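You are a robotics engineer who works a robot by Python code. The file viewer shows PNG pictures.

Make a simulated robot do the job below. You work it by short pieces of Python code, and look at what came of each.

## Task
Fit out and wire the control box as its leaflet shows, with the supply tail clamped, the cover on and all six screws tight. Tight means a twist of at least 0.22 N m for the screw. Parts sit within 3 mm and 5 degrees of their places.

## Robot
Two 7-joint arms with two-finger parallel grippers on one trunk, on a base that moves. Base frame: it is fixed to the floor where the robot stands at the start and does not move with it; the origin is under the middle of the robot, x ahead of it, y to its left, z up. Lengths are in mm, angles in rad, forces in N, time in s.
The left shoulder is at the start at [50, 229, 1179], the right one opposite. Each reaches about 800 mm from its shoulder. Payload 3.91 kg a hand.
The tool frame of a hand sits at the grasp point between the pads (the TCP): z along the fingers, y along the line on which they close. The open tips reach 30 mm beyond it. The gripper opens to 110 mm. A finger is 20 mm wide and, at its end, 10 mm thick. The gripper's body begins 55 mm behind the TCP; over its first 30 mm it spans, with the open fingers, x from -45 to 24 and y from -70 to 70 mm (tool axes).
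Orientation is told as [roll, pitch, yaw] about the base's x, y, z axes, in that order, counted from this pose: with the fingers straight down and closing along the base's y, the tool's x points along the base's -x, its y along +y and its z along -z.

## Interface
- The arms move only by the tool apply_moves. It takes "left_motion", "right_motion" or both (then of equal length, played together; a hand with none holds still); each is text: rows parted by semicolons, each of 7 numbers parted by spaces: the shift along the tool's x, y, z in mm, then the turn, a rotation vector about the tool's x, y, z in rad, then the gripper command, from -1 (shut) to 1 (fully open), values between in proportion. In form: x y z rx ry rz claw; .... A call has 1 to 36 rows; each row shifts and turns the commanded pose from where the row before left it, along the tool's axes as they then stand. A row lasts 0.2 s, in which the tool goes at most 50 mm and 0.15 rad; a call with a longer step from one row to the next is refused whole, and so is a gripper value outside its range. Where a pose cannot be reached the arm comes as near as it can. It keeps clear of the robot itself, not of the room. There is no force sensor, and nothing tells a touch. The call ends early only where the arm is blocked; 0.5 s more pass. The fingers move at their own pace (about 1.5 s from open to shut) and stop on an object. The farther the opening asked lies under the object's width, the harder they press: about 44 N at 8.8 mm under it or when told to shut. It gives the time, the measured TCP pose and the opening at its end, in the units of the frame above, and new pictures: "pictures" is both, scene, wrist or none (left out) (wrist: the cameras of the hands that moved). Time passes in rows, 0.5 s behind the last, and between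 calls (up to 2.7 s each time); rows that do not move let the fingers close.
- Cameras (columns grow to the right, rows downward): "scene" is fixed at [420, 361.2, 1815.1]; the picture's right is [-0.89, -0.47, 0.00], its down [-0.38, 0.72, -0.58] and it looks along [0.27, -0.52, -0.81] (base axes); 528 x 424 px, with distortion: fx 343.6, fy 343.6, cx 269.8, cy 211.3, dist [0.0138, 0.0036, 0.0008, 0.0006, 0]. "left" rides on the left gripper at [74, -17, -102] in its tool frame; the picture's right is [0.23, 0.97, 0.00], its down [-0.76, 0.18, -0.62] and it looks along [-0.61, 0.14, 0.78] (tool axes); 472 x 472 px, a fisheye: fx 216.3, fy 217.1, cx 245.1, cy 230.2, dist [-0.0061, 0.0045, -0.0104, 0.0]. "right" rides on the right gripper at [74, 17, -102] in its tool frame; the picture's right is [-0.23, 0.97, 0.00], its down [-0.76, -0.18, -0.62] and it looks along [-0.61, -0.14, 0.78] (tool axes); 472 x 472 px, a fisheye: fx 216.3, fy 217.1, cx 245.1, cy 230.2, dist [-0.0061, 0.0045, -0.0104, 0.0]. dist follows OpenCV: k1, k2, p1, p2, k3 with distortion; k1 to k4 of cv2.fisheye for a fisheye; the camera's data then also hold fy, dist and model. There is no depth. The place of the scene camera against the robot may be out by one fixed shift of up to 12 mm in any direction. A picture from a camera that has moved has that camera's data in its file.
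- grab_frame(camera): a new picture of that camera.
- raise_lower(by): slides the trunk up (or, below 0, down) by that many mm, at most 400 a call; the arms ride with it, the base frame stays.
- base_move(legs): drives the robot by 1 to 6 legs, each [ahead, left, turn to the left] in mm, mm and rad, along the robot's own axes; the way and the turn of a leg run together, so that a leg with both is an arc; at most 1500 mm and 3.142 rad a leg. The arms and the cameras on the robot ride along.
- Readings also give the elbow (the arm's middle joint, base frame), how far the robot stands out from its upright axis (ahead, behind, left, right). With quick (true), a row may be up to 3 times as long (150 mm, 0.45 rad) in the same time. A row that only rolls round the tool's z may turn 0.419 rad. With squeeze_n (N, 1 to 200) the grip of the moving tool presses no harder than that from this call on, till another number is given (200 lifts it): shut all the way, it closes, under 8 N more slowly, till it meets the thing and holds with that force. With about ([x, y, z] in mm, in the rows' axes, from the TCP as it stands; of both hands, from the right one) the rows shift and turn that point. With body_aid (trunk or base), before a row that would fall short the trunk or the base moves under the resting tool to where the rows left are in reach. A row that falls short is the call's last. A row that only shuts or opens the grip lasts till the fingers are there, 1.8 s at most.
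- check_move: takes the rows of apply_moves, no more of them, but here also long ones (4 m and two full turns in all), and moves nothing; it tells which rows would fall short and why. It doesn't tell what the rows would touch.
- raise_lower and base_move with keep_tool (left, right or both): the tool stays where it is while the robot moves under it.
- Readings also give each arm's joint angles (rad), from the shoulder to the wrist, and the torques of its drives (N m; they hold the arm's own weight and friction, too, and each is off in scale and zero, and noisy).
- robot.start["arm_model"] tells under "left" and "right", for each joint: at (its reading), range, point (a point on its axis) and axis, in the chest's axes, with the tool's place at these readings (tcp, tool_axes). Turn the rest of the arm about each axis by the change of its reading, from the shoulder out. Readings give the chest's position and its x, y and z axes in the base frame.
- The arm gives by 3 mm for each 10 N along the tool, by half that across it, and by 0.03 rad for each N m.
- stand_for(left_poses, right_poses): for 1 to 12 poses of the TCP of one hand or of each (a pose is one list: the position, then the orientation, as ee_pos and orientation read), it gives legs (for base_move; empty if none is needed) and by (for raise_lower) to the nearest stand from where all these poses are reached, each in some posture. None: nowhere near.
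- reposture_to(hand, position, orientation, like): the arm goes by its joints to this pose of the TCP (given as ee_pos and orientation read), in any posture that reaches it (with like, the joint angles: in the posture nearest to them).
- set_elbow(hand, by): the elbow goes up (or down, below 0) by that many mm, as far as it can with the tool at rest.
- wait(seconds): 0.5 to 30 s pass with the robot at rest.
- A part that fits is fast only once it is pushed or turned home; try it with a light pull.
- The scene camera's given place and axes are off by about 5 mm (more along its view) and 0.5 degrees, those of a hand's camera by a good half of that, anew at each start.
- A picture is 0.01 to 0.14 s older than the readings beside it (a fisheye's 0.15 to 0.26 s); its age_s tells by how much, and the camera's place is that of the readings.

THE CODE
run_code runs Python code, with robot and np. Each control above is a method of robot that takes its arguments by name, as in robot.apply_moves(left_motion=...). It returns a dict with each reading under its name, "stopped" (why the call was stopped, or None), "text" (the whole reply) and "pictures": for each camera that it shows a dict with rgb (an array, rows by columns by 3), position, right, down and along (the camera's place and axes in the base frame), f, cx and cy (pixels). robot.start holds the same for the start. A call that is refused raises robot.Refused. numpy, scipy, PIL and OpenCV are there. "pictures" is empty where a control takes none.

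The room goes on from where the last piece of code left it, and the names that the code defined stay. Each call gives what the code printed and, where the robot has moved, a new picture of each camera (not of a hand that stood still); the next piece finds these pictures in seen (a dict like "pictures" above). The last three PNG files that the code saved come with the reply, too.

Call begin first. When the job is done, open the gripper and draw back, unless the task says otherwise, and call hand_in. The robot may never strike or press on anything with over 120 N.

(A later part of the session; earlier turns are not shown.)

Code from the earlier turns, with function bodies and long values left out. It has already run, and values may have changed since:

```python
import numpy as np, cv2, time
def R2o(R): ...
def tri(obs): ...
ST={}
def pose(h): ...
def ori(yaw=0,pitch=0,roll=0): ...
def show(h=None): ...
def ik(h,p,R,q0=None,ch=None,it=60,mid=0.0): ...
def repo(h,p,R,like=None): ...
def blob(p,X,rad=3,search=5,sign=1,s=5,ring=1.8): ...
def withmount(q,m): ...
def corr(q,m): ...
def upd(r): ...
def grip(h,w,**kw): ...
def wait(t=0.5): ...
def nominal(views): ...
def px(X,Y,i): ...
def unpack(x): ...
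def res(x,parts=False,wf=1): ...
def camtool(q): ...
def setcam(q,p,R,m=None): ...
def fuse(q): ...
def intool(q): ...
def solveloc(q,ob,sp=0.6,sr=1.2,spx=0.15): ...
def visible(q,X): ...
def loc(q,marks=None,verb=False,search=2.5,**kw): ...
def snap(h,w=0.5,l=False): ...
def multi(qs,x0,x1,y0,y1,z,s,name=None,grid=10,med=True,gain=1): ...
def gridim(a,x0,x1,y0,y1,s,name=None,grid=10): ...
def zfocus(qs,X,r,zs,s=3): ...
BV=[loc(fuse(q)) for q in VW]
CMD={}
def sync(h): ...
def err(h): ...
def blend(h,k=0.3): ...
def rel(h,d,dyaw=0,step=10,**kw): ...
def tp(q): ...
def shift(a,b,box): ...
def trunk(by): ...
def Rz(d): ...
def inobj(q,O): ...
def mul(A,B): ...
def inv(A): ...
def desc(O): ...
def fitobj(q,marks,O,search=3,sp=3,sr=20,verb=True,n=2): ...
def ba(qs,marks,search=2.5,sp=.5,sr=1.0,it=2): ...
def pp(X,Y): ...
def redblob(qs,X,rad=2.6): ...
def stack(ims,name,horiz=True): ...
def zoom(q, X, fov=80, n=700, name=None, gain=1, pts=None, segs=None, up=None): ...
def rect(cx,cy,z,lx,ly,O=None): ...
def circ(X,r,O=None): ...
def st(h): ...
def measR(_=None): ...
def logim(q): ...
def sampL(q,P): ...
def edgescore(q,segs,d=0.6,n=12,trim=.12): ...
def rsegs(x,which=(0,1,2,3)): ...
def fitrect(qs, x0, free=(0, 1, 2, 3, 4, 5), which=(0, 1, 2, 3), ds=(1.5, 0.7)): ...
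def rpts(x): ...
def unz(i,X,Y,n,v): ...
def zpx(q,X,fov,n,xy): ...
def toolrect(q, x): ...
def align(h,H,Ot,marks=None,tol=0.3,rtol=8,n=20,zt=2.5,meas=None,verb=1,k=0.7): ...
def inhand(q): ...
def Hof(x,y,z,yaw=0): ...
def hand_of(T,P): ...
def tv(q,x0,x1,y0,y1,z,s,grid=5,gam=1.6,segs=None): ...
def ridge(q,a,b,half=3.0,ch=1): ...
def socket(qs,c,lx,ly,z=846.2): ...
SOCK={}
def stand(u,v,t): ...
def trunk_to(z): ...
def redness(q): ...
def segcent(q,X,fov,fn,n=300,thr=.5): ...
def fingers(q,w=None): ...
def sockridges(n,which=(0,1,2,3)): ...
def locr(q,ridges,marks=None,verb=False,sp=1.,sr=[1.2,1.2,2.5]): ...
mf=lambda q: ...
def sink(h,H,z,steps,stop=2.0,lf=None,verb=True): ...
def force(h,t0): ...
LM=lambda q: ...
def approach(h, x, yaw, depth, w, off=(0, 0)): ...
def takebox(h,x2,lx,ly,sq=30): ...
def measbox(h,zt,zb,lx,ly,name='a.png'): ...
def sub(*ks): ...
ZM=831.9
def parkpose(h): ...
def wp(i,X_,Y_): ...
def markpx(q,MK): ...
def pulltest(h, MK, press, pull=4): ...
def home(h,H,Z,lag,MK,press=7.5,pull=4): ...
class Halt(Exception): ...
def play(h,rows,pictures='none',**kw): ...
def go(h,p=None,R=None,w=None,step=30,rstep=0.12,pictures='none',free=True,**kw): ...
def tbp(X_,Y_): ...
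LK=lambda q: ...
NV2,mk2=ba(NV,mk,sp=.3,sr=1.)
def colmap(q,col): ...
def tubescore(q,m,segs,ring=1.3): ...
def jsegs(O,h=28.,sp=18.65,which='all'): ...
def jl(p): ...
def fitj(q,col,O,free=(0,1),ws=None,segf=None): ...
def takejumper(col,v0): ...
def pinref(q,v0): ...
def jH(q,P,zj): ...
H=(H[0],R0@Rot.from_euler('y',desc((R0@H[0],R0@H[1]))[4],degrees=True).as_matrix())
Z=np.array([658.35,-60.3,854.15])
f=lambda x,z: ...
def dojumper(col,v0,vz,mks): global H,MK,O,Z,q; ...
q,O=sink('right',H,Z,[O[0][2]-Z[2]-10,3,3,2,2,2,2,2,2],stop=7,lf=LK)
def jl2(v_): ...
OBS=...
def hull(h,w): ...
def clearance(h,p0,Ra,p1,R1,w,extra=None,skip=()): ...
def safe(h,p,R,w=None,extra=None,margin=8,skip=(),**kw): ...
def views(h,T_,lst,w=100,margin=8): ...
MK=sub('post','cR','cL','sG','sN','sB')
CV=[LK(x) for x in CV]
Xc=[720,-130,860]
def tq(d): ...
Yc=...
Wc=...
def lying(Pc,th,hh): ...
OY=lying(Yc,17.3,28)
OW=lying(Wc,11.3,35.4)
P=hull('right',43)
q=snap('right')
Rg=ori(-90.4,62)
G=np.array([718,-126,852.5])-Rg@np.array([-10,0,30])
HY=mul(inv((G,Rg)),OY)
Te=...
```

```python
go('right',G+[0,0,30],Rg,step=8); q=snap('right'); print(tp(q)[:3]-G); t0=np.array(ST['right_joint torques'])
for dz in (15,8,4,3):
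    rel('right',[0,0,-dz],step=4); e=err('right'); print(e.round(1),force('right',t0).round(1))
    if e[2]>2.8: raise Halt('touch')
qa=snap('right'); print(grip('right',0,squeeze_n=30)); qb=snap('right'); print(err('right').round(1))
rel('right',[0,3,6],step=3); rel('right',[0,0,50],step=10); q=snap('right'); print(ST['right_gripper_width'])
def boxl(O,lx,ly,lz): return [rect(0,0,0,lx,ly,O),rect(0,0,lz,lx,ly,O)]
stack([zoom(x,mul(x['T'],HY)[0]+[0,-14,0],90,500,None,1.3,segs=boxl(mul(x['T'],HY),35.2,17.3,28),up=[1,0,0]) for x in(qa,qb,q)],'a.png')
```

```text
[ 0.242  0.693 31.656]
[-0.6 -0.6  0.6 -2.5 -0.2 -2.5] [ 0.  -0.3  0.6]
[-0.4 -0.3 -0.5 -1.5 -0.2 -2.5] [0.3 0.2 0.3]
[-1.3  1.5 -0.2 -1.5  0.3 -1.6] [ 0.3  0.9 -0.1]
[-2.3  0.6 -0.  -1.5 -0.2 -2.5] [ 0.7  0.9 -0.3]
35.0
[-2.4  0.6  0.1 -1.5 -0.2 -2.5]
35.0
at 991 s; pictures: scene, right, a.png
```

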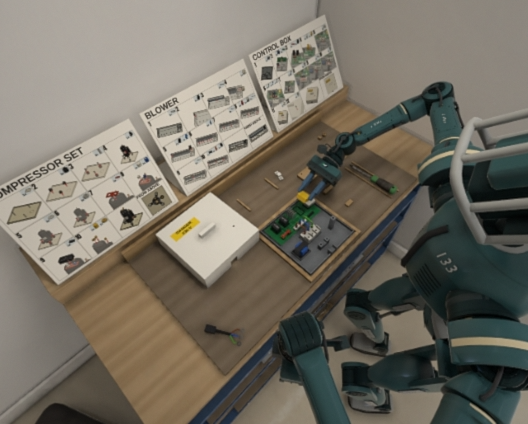

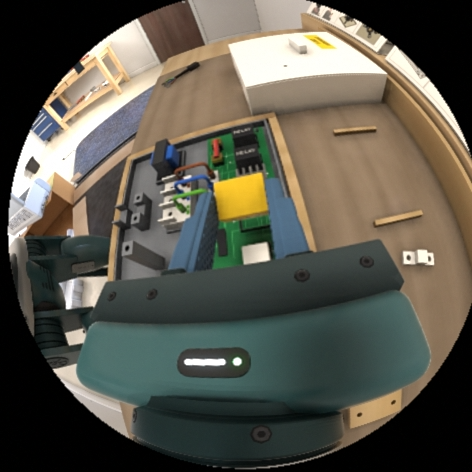

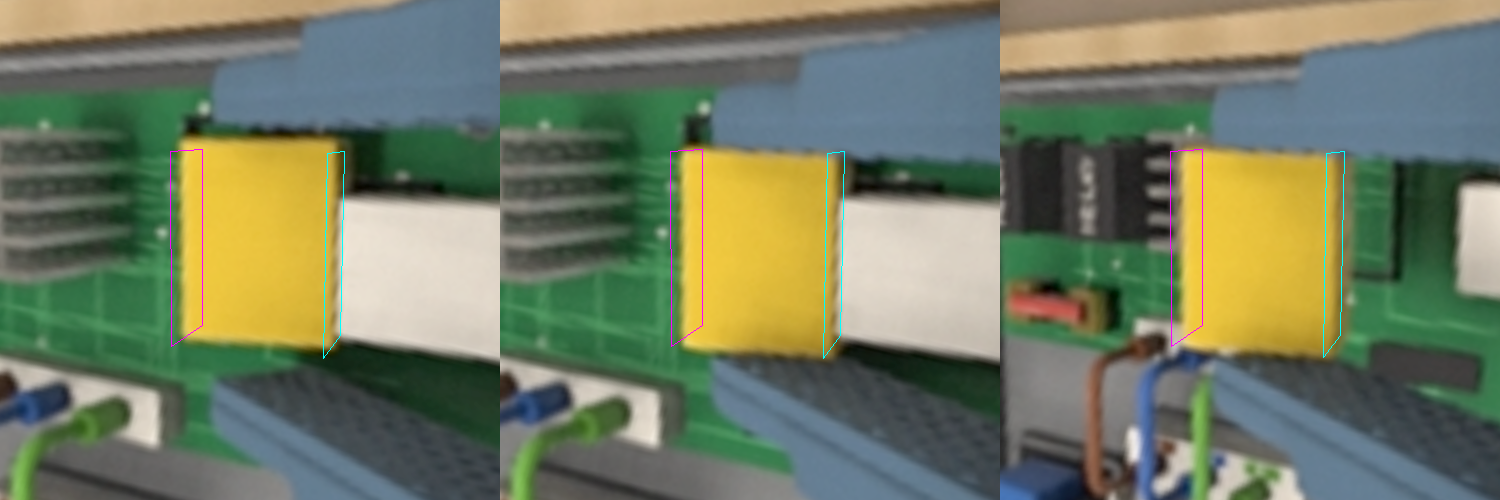

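```python
def setdown(h,Te,pre=40,over=5):
    safe(h,Te[0]+[0,0,pre+40],Te[1],margin=5); go(h,Te[0]+[0,0,12],Te[1],step=10); t0=np.array(ST[h+'_joint torques']); e0=err(h)
    for dz in [5,3]+[2]*(2+over):
        rel(h,[0,0,-dz],step=3); e=err(h)-e0; F=force(h,t0); print(round(CMD[h][0][2]-Te[0][2],1),e.round(1),F.round(1))
        if F[2]>3.5 and e[2]>1: break
Te=mul((np.array([905,-320,832.3]),Rz(45)),inv(HY))
rel('right',[0,0,40]); safe('right',[780,-220,990],ori(-70,10)); setdown('right',Te)
q=snap('right'); zoom(q,[905,-320,846],90,500,'a.png',1.3,segs=boxl(mul(q['T'],HY),35.2,17.3,28))
```

```text
7.1 [ 0.9 -0.5  1.7  0.   0.   0. ] [-1.   0.1  1.4]
4.1 [-0.1 -1.6  0.3  0.   0.   0. ] [-0.2 -0.4  0.4]
2.1 [ 0.1 -0.3  0.   0.   0.   0. ] [ 0.3 -0.3  0.2]
0.1 [-0.7 -0.   0.   0.   0.   0. ] [-0.6  0.2  1.1]
-1.9 [0.4 0.3 0.5 0.  0.  0. ] [-0.5  0.2  1. ]
-3.9 [ 0.4  0.4  2.  -2.4 -3.3 -1.3] [-0.8  0.1  4.2]
at 1002 s; pictures: scene, right, a.png
```

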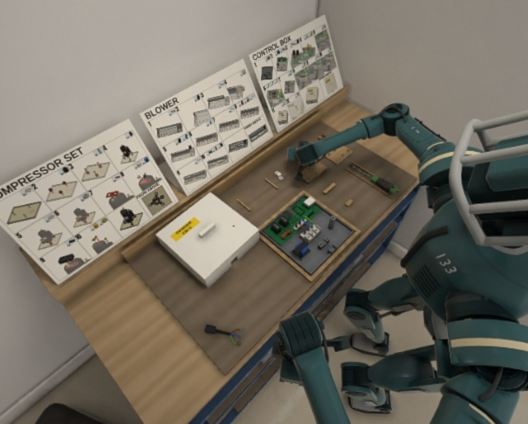

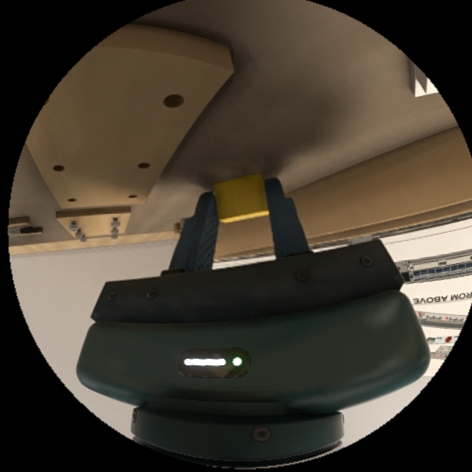

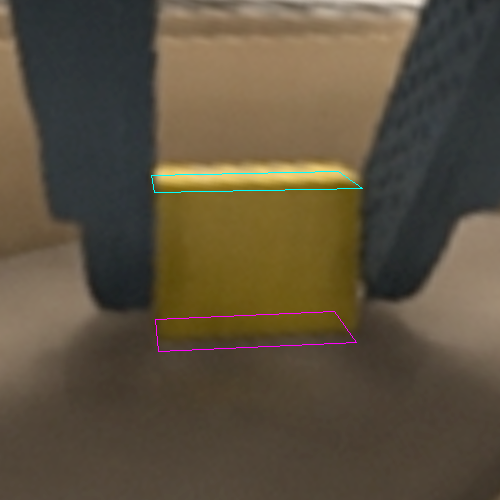

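```python
rel('right',[0,0,1.2]); grip('right',50); rel('right',[0,0,50],step=8); rel('right',[-20,0,60]); 
safe('right',[860,-310,950],ori(-20,-5),w=80); qy=snap('right')
safe('right',[760,-200,970],ori(-20))
CV=views('right',[714,-150,858],[(0,0,205,5),(0,-20,235,28),(-180,0,220,18),(-90,0,220,20)]); CV=[LK(x) for x in CV]
xw=fitrect(CV,[714.1,-152.6,0,23.6,35.4,860.5]); print(xw)
stack([zoom(x,[714,-150,858],80,400,None,1.3,segs=[rpts(xw),np.vstack([Wc,Wc[:1]])]) for x in CV]+[zoom(qy,[905,-320,850],80,400,None,1.3)],'a.png')
```

```text
[ 714.512 -152.425   -0.563   25.496   36.631  859.976]
at 1024 s; pictures: scene, right, a.png
```

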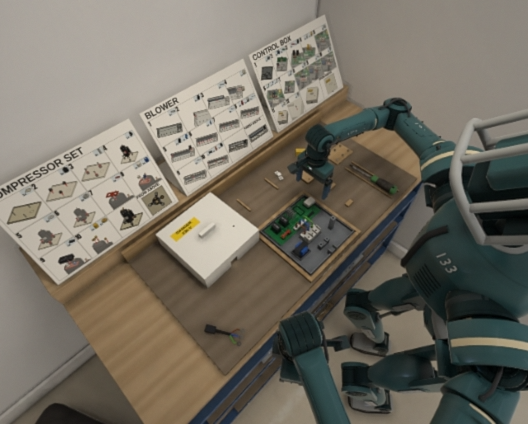

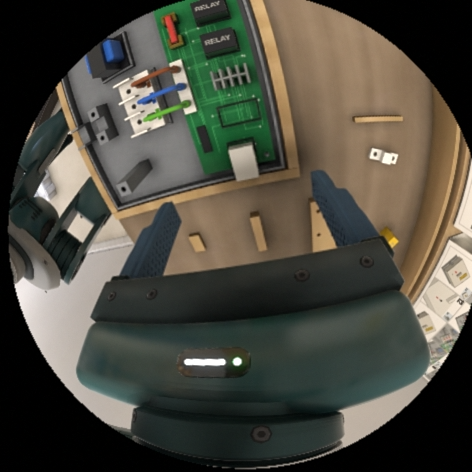

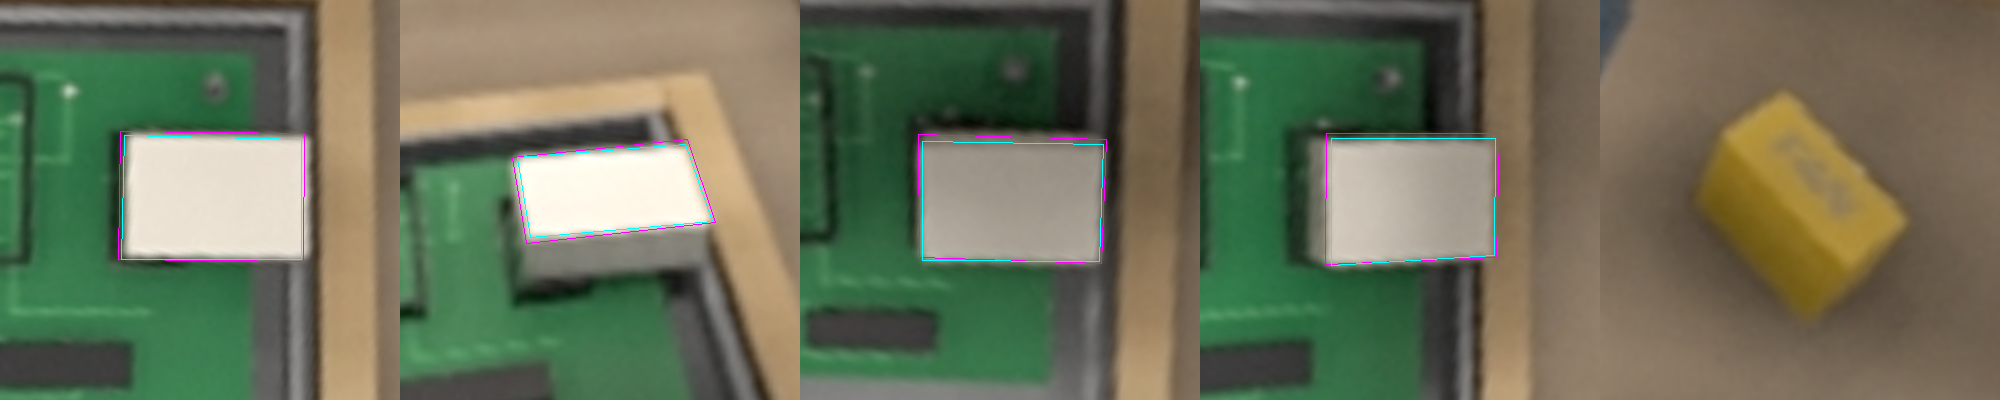

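```python
Rg=ori(-90.5,50); G=np.array([714.4,-157,852.5])-Rg@np.array([-10,0,30]); HW=mul(inv((G,Rg)),OW)
safe('right',[716,-165,975],ori(-90,20),w=33); safe('right',G+[0,0,55],Rg); grip('right',33)
go('right',G+[0,0,20],Rg,step=8); q=snap('right'); d=q['T'][0]-G-[0,0,20]; print(d); rel('right',[-d[0],-d[1],0]); t0=np.array(ST['right_joint torques']); e0=err('right')
for dz in (9,5,3,3+d[2]):
    rel('right',[0,0,-dz],step=4); e=err('right')-e0; print(e.round(1),force('right',t0).round(1))
    if e[2]>2.8: raise Halt('touch')
qa=snap('right'); print(grip('right',0,squeeze_n=30)); qb=snap('right'); print(err('right').round(1))
rel('right',[0,1,6],step=3); rel('right',[0,0,50],step=10); q=snap('right'); print(ST['right_gripper_width'])
stack([zoom(x,mul(x['T'],HW)[0]+[0,-14,0],90,500,None,1.3,segs=boxl(mul(x['T'],HW),23.3,11.3,35.4),up=[1,0,0]) for x in(qa,qb,q)],'a.png')
```

```text
[-0.838 -1.024  0.737]
[-0.1  1.4  0.2  0.   0.  -1. ] [ 0.1 -0.6  0.5]
[-0.1  0.7  0.  -0.  -1.3 -1.5] [-0.2 -0.5  1. ]
[ 2.1  1.  -0.8  0.   0.   0. ] [ 0.5  0.8 -0.5]
[ 0.9 -0.  -1.7  0.   0.  -1. ] [ 1.1  1.5 -1.8]
22.9
[ 0.2 -0.7 -0.4 -1.2 -0.8  6.1]
22.9
at 1037 s; pictures: scene, right, a.png
```

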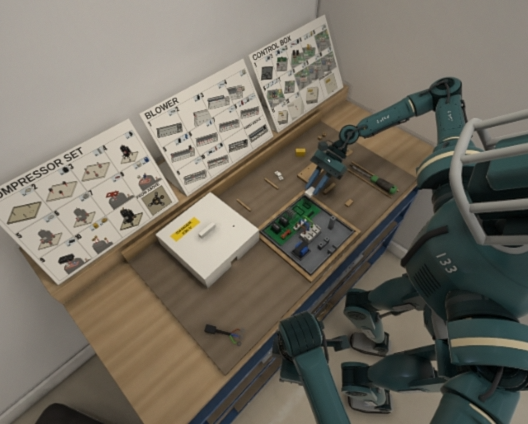

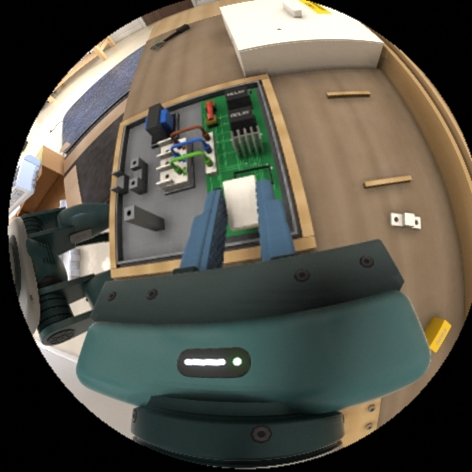

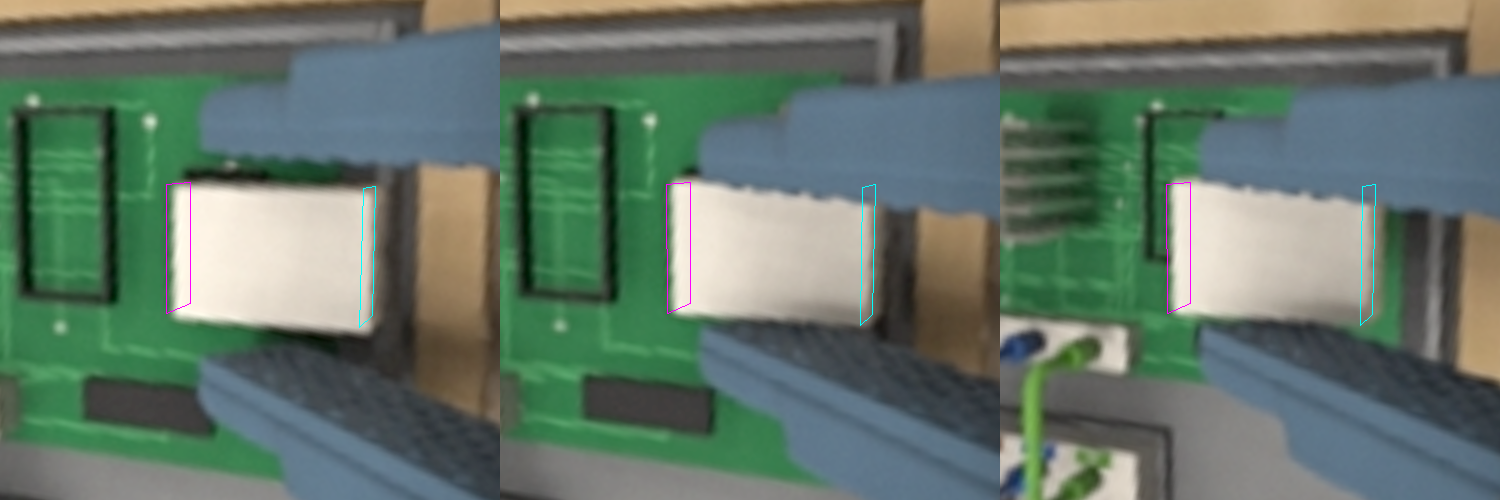

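```python
Te=mul((np.array([895,-250,832.3]),Rz(45)),inv(HW)); print(np.degrees(R2o(Te[1])))
rel('right',[0,0,40]); safe('right',[780,-200,990],ori(-70,10)); setdown('right',Te)
q=snap('right'); a=zoom(q,[895,-250,850],90,400,None,1.3,segs=boxl(mul(q['T'],HW),23.3,11.3,35.4))
rel('right',[0,0,1]); grip('right',38); rel('right',[0,0,50],step=6); rel('right',[-20,0,60])
OBS['caps']=(880,925,-340,-235,869)
YW=views('right',[900,-285,862],[(-20,-8,205,20),(-90,0,205,20),(-140,0,205,15)],w=80)
xY=fitrect(YW,[905,-320,45,35.5,17.6,860.3],ds=(2.5,1.5,.7)); xW=fitrect(YW,[895,-250,45,23.8,11.8,867.6],ds=(2.5,1.5,.7)); print(xY,xW)
stack([a]+[zoom(x,[900,-285,862],130,450,None,1.3,segs=[rpts(xY),rpts(xW)]) for x in YW],'a.png')
```

```text
[  0.487 -42.506 -44.032]
7.2 [ 1.6 -0.9 -0.9  0.   0.   0. ] [-0.3  0.4  0.5]
4.2 [-0.1  1.  -0.9  1.2  0.2  2.7] [-0.6  0.4  0.7]
2.2 [-0.1  0.5 -0.8  1.2  0.2  2.7] [-0.4  0.3  0.6]
0.2 [1.3 0.4 0.6 1.2 0.2 2.7] [-0.3  0.5  0.4]
-1.8 [ 0.9  1.4 -0.1  1.2  0.2 -0.3] [-0.8  0.6  1.6]
-3.8 [ 0.9  1.5  1.8 -2.6 -1.6  0.3] [-0.6  0.3  4.7]
[ 905.196 -319.848   44.587   35.755   18.18   860.866] [ 895.427 -248.577   46.73    24.017   12.17   869.07 ]
at 1061 s; pictures: scene, right, a.png
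```

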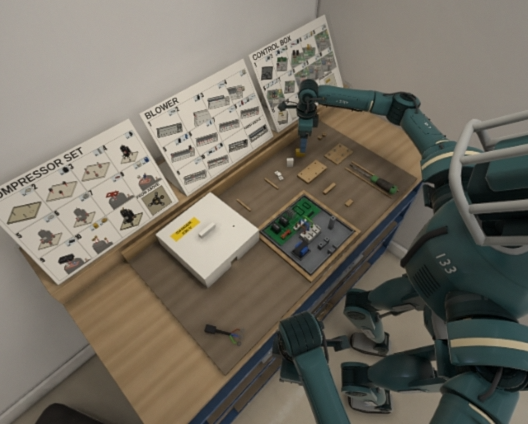

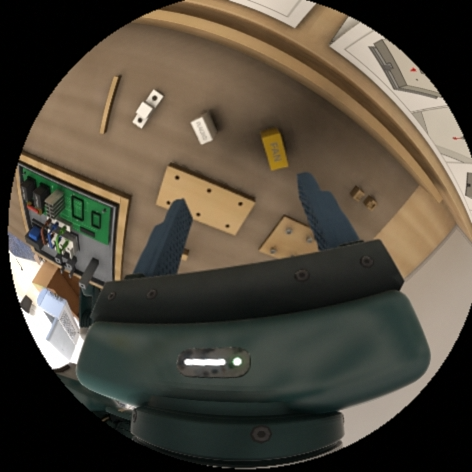

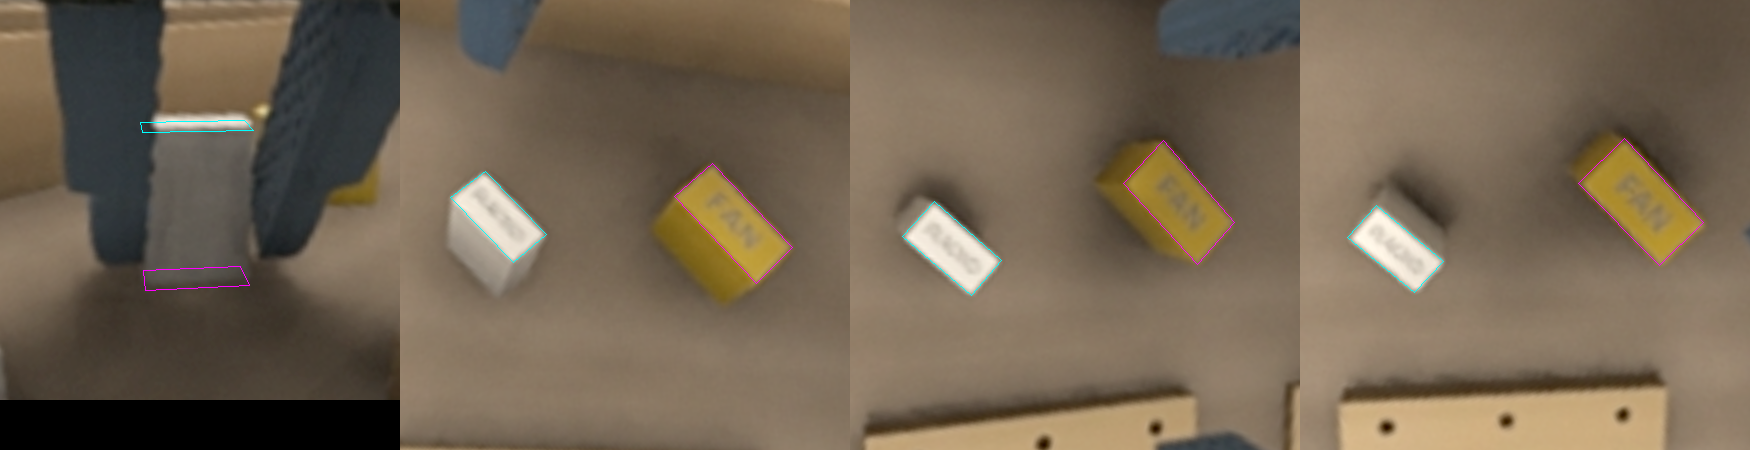

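```python
def recap(x,lx,ly,depth,w,sock,top):
    global H,Z,MK,q,O
    r=approach('right',x,x[2]-180,depth,w)
    if not r: raise Halt('no')
    q,x2,sc=r; hh=hand_of(q['T'],[x2[0],x2[1],ZM]); zs=[hh[2]]
    if abs(hh[1])>1: rel('right',Rz(x[2]-180)@[0,hh[1],0]); q=snap('right'); zs.append(hand_of(q['T'],[x2[0],x2[1],ZM])[2])
    print(grip('right',0,squeeze_n=30)); q=snap('right'); zs.append(hand_of(q['T'],[x2[0],x2[1],ZM])[2]); zb=np.mean(zs)+.3; zt=np.array([hh[0],0,zb+top])
    rel('right',[0,0,15],step=6); rel('right',[-10,0,85],step=20); Z=np.r_[SOCK[sock][:2],844.6]
    go('right',[780,-200,985],ori(-60)); go('right',[Z[0],Z[1],970],ori(0),step=20)
    xt,xb=measbox('right',zt,zb,lx,ly,'b.png'); H=Hof((xt[0]+xb[0])/2,.1,zb); MK=sub('post','cR','cL','sG','sN','sB','d4')
    Tt=mul((Z+[0,0,7],np.eye(3)),inv(H)); go('right',Tt[0]+[0,0,36],Tt[1]); q,O=align('right',H,(Z+[0,0,43],np.eye(3)),MK,tol=.8); trunk(-(O[0][2]-Z[2]-7))
    q,O=align('right',H,(Z+[0,0,7],np.eye(3)),MK,tol=.3)
recap(xY,35.2,17.3,14,32,'Y',28.3)
q,O=sink('right',H,Z,[O[0][2]-Z[2]-4,2,2,2,2,2],stop=3.3,lf=LK)
tv(q,696,742,-124,-80,846,12,5,1.5,segs=[rect(0,0,0,35.2,17.3,O)]).save('a.png')
```

```text
seen [ 1.08 -1.38 -1.6 ] [0.13 0.52 0.34 0.33]
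at grasp [ -0.92   1.07 -14.98] [0.15 0.53 0.42 0.28]
16.8
top [ -0.41   0.     0.    35.2   17.3  -15.76] bottom [  0.48   0.     0.    35.2   17.3  -44.06]
align 0 [ 0.74 -1.63 -0.12] [ 0.7  2.9 -6.3]
align 1 [-0.74 -0.06 -0.27] [ 0.3  3.4 -4.8]
align 0 [-0.72  0.09 -0.66] [-0.5  2.1 -7.8]
align 11 [ 0.01 -0.42 -0.76] [-0.   2.8  1.2]
sink 3.8 [0.07 0.59 6.29] lag [0.1 0.2 2.3] F [-0.4  0.   1.4] w 16.8
sink 2.0 [-0.7   0.03  2.12] lag [-0.5 -0.4  0.1] F [-1.4 -0.4  0.4] w 16.8
sink 2.0 [-0.66 -0.12  1.07] lag [-0.5 -0.5  1.1] F [-2.9  0.8  1.8] w 16.8
sink 2.0 [-1.02  0.11  0.66] lag [-0.9 -0.3  2.7] F [-2.7  1.   5.8] w 16.8
sink 2.0 [-1.02  0.11  0.74] lag [-0.9 -0.3  4.7] F [-2.8 -0.2  9.9] w 16.8
at 1095 s; pictures: scene, right, left, b.png, a.png
```

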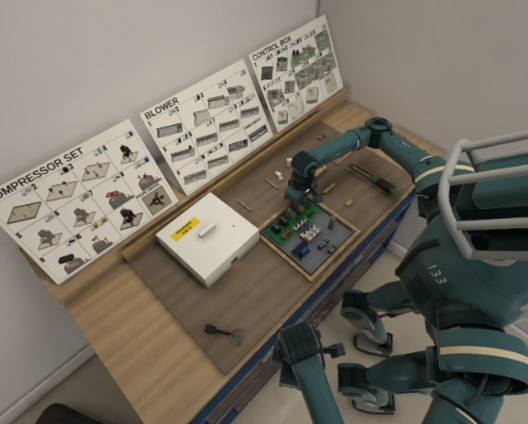

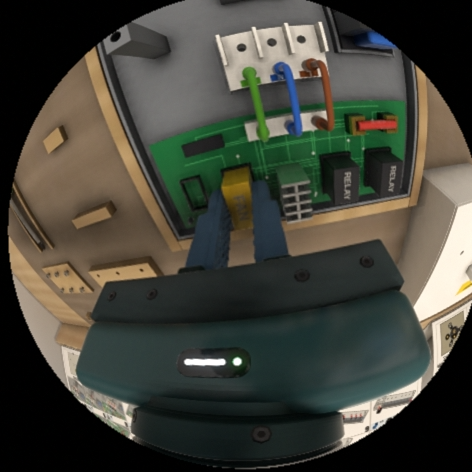

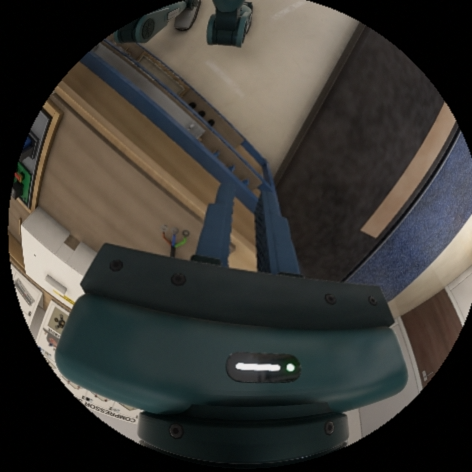

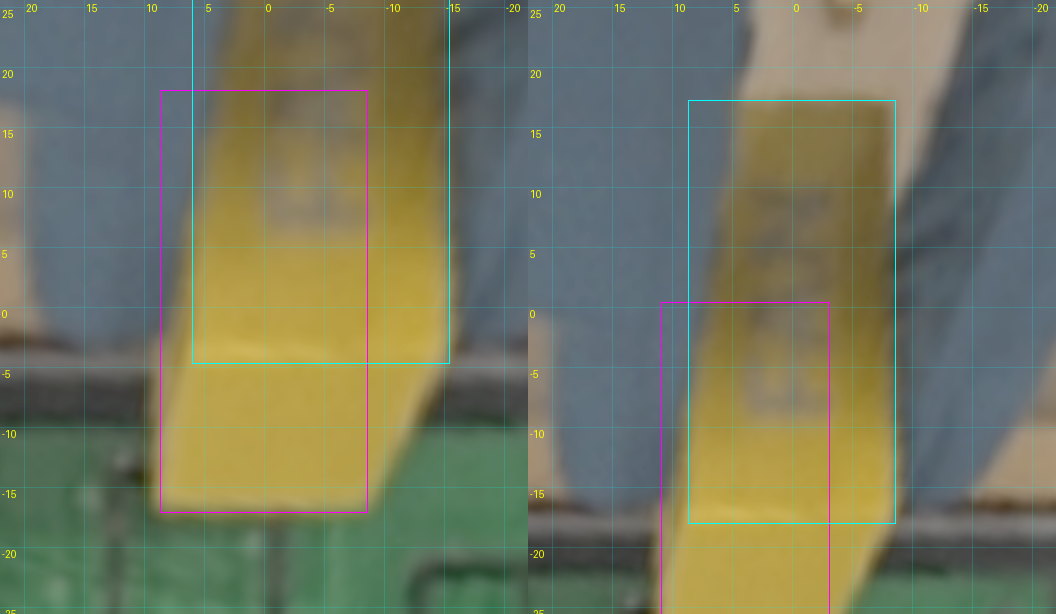

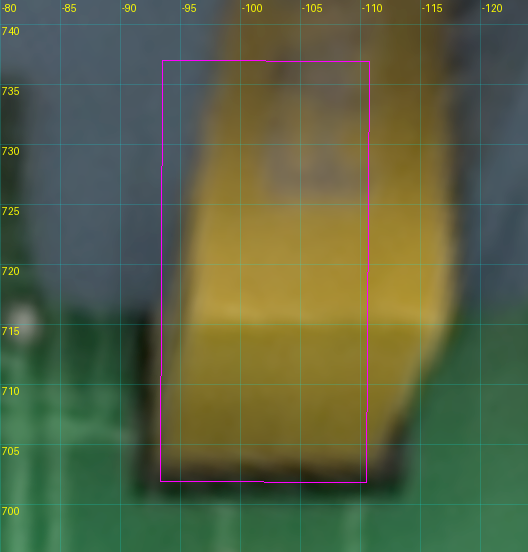

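```python
home('right',H,Z,3.8,MK,pull=3.5); grip('right',23); trunk(45); rel('right',[0,0,55],step=12); OBS.pop('caps')
go('right',[800,-200,985],ori(-70),w=28)
recap(xW,23.3,11.3,16,28,'W',36.2)
q,O=sink('right',H,Z,[O[0][2]-Z[2]-4,2,2,2,2,2],stop=3.3,lf=LK)
tv(q,696,735,-158,-118,846,12,5,1.5,segs=[rect(0,0,0,23.3,11.3,O)]).save('a.png')
```

```text
sink 3.7 [-1.03  0.11  0.65] lag [-0.  -0.1  3.6] F [-0.6 -1.   7.7] w 16.8
pull: hand rose 0.9; against the box 1.37; F [  2.2   3.  -18.2] px 1.35
seen [ 1.14 -0.46 -8.48] [0.15 0.27 0.22 0.09]
at grasp [  0.58  -0.49 -15.3 ] [0.32 0.26 0.1  0.04]
10.8
top [  0.87   0.     0.    23.3   11.3  -15.97] bottom [  0.62   0.     0.    23.3   11.3  -52.17]
align 0 [-0.84 -0.87  0.72] [-0.4  5.2 -2.3]
align 3 [ 0.41  0.51 -0.65] [ 0.3  5.5 -3.2]
align 0 [0.06 0.36 0.13] [ 0.7  5.4 -2.2]
align 2 [ 0.13 -0.19  0.14] [ 1.1  4.4 -3.1]
sink 2.9 [ 0.12 -0.09  4.19] lag [ 0.2 -0.4  0.2] F [-0.3 -0.7  1.5] w 10.7
sink 2.0 [-0.06  0.02  2.11] lag [ 0.1 -0.2  0.1] F [ 0.7  0.5 -1.4] w 10.7
sink 2.0 [-0.27  0.2  -0.29] lag [-0.1 -0.1 -0.3] F [-0.8 -0.3  0.4] w 10.7
sink 2.0 [-0.27  0.2  -0.34] lag [-0.1 -0.1  1.7] F [-0.3 -0.7  4. ] w 10.7
sink 2.0 [-0.27  0.19 -0.34] lag [-0.1 -0.1  3.7] F [-0.8 -2.   7.9] w 10.7
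at 1132 s; pictures: scene, right, b.png, a.png
```

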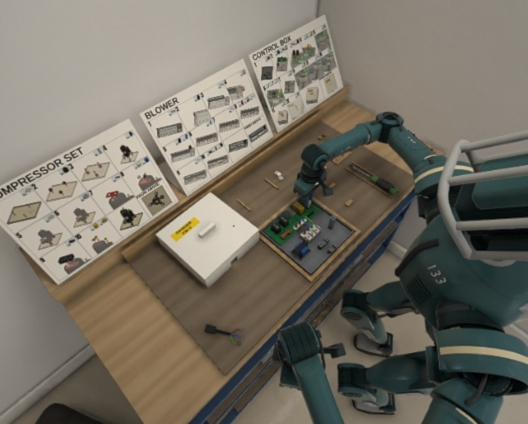

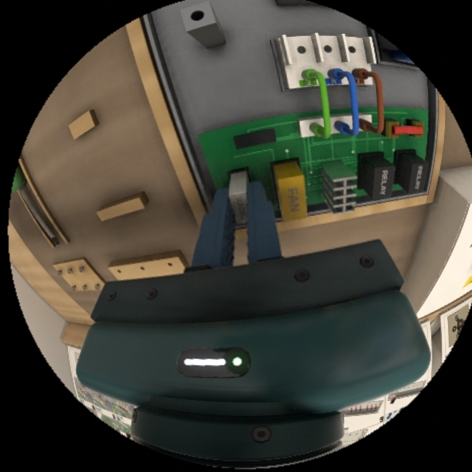

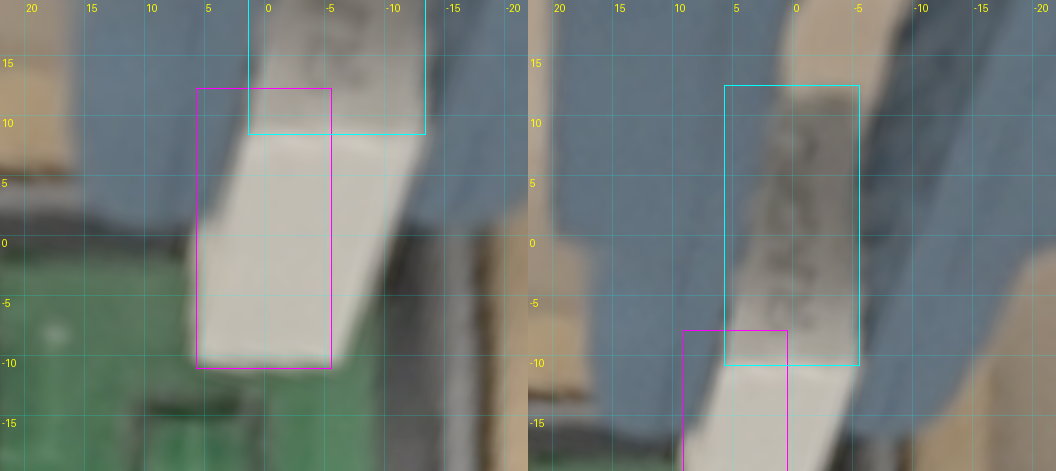

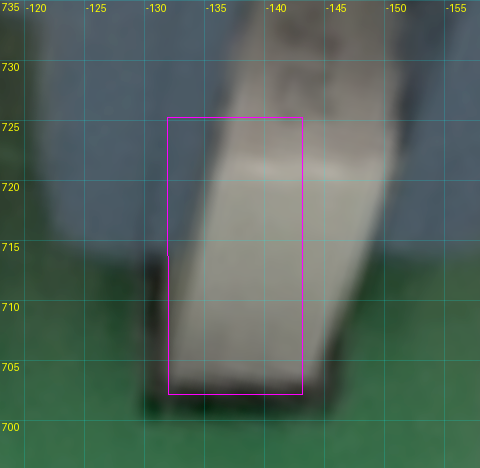

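```python
lib30=r'''
def pulllog(h,MK,steps):
    qa=loc(snap(h),MK,sp=1.5,sr=[1.2,1.2,4],search=3.5); t0=np.array(ST[h+'_joint torques']); a=markpx(qa,MK); tot=0; z0=pose(h)[0][2]
    for s_ in steps:
        trunk(s_); tot+=s_; qb=snap(h); P,R=qa['T']; r=loc(setcam(qb,P,R),MK,sp=5,sr=15,search=4); b=markpx(r,MK)
        X=mul(r['T'],(np.array([0,0,45.]),np.eye(3)))[0]-mul(qa['T'],(np.array([0,0,45.]),np.eye(3)))[0]
        print('up %.1f hand %.1f; tip against box'%(tot,pose(h)[0][2]-z0),X.round(2),'tilt',r['loc'][0][3:].round(1),'F',force(h,t0).round(1))
    return tot
'''
exec(lib30); open('lib.py','a').write(lib30)
q,O=sink('right',H,Z,[4],stop=99,lf=LK)
tot=pulllog('right',MK,[6,2,2,2,2]); trunk(-(tot-4))
```

```text
sink 4.0 [-0.25  0.2  -0.3 ] lag [-0.  0.  4.] F [-1.5 -1.8  8.6] w 10.7
up 6.0 hand 0.0; tip against box [0.3  0.06 0.68] tilt [-14.9  12.6   3.7] F [  1.1   1.8 -11.5]
up 8.0 hand 0.0; tip against box [0.28 0.06 0.8 ] tilt [-17.1  14.4   4.1] F [  1.5   2.9 -15.7]
up 10.0 hand 1.7; tip against box [-0.06 -0.15  1.2 ] tilt [-7.4  3.8  0.4] F [  1.7   2.6 -17.7]
up 12.0 hand 3.2; tip against box [-0.76 -0.69  1.14] tilt [ 19.9 -11.6  -9.9] F [  1.8   2.4 -18.3]
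up 14.0 hand 4.4; tip against box [-1.23 -0.99  1.31] tilt [ 35.5 -21.8 -14.8] F [  0.8   2.4 -18.1]
at 1139 s; pictures: scene
```

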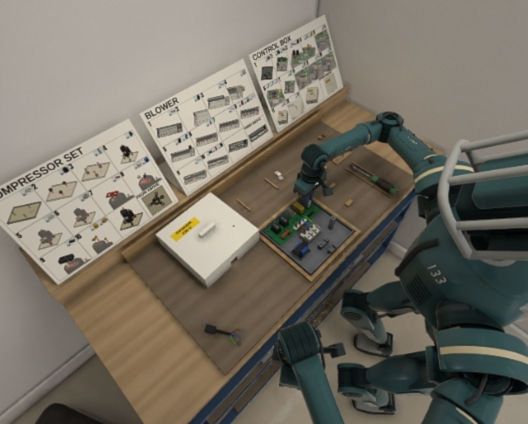

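```python
grip('right',17); trunk(45); H=Hof(0,0,-44); Z=np.r_[SOCK['Y'][:2],844.6]
rel('right',[0,0,10]); go('right',[720.7,-102.3,CMD['right'][0][2]],ori(0),w=25); grip('right',25)
q,O=align('right',H,(Z+[0,0,40],np.eye(3)),MK,tol=.6); trunk(-(O[0][2]-Z[2])); print(grip('right',0,squeeze_n=30))
q,O=sink('right',H,Z,[4,4],stop=99,lf=LK)
tot=pulllog('right',MK,[6,2,2,2,2]); trunk(-(tot-4)); grip('right',23); trunk(45); rel('right',[0,0,30]); print(ST['chest position'])
```

```text
align 0 [  1.47  -0.96 -17.82] [ 3.   0.3 -7.2]
align: large error [  1.473  -0.958 -17.817]
Traceback (most recent call last):
  File "code106", line 3, in <module>
    q,O=align('right',H,(Z+[0,0,40],np.eye(3)),MK,tol=.6); trunk(-(O[0][2]-Z[2])); print(grip('right',0,squeeze_n=30))
                                                                   ~^^^
TypeError: 'NoneType' object is not subscriptable
at 1143 s; pictures: scene, right, left
```

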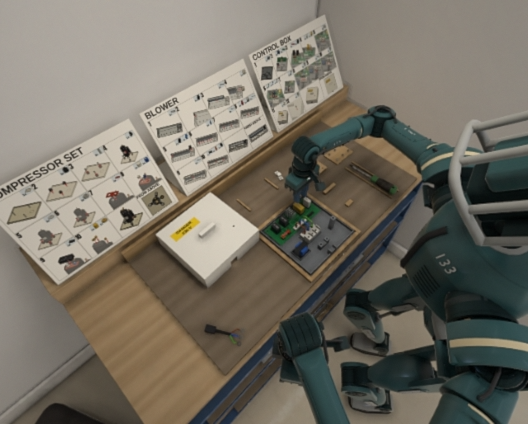

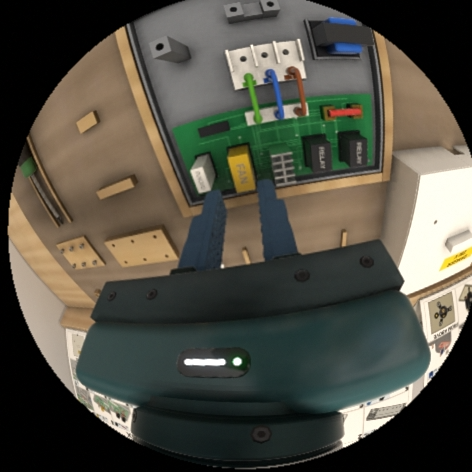

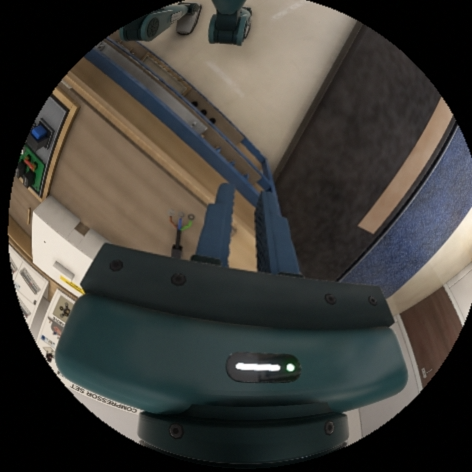

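```python
rel('right',[1.4,-.9,-17.8])
q,O=align('right',H,(Z+[0,0,40],np.eye(3)),MK,tol=.6); trunk(-(O[0][2]-Z[2])); print(grip('right',0,squeeze_n=30))
q,O=sink('right',H,Z,[4,4],stop=99,lf=LK)
tot=pulllog('right',MK,[6,2,2,2,2]); trunk(-(tot-4)); grip('right',23); trunk(45); rel('right',[0,0,30]); print(ST['chest position'])
```

```text
align 0 [ 0.62 -2.2  -0.29] [ 3.3  0.3 -4.8]
align 4 [-0.15 -0.15 -1.35] [ 3.7 -0.8  3.8]
17.1
sink 4.0 [-0.41 -0.01  0.6 ] lag [-0.1  0.   4. ] F [-0.2 -2.   7.9] w 17.1
sink 4.0 [-0.41 -0.02  0.65] lag [-0.1 -0.2  8.1] F [-2.3 -2.  15.3] w 17.1
up 6.0 hand 0.0; tip against box [0.02 0.02 0.16] tilt [-5.3 -3.1 -0.4] F [  2.3   1.2 -11. ]
up 8.0 hand 0.0; tip against box [0.03 0.01 0.3 ] tilt [-5.9 -3.9 -0.4] F [  2.9   1.9 -15.3]
up 10.0 hand 0.6; tip against box [ 0.02 -0.02  0.23] tilt [-3.5 -1.2 -0.6] F [  2.7   1.9 -17.4]
up 12.0 hand 1.9; tip against box [ 0.1  -0.09 -0.44] tilt [ 9.2 14.6 -2.9] F [  1.8   2.  -17.7]
up 14.0 hand 5.4; tip against box [ 0.03 -0.02 -0.37] tilt [14.6 21.6 -1.3] F [  0.5   3.5 -19. ]
[163.9, -171.7, 1150.6]
at 1163 s; pictures: scene, right
```

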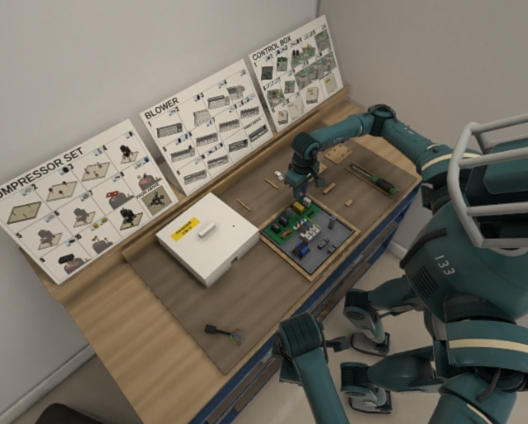

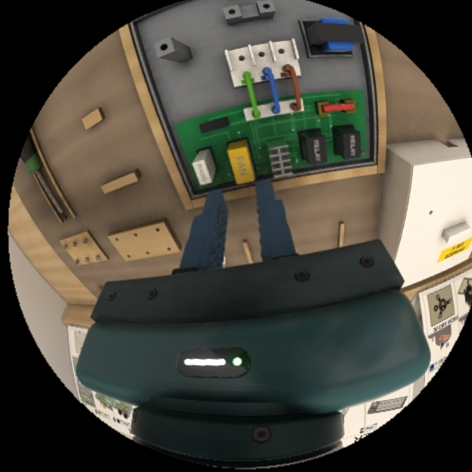

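```python
grip('right',100); OBS['pcbparts']=(700,741,-146,23,882)
GV=views('right',[560,-60,852],[(0,0,205,8),(-90,0,215,18),(-90,-20,235,25),(-180,0,215,18)]); GV=[LK(x) for x in GV]
zs=np.arange(836,870,.5); allv=GV+NV2+BV
print('cheek',zfocus(allv,(533,-48),4,zs),zfocus(allv,(533,-73),4,zs),'seat',zfocus(allv,(545,-60),5,zs),'groove',zfocus(allv,(581,-60),4,zs),zfocus(allv,(568,-60),4,zs))
stack([zoom(x,[556,-60,852],80,450,None,1.5) for x in GV],'a.png')
rel('right',[0,0,60]); safe('right',[640,-120,1050],ori(-90)); safe('right',[640,-120,1050],ori(20)); trunk_to(1175); go('right',*parkpose('right')); stand(205,-50,0)
go('left',[600,330,1000],ori(0),w=100); OBS['table']=(490,1100,-760,700,852)
TLV=views('left',[595,350,840],[(0,0,190,5),(30,-25,205,28),(120,-25,205,28),(120,0,190,10),(210,0,195,15),(300,-20,200,25)]); show('left')
stack([zoom(x,[595,350,840],135,560,None,1.8) for x in TLV[:3]],'b.png'); stack([zoom(x,[595,350,840],135,560,None,1.8) for x in TLV[3:]],'c.png')
```

```text
cheek (np.float64(847.5), np.float32(0.27)) (np.float64(847.5), np.float32(0.34)) seat (np.float64(848.0), np.float32(0.85)) groove (np.float64(851.0), np.float32(0.7)) (np.float64(851.0), np.float32(0.5))
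base [207.059 -46.435   0.002] [433.0, 295.0, 556.0, 560.0]
left [576.2 379.9 910.9] rpy [ -0.  -20.1 -60. ] w 99.7 q [ 0.87  1.62 -1.18  1.87 -1.34  1.03  2.24] el [ 260.  493. 1183.]
at 1206 s; pictures: scene, right, left, a.png, b.png, c.png
```

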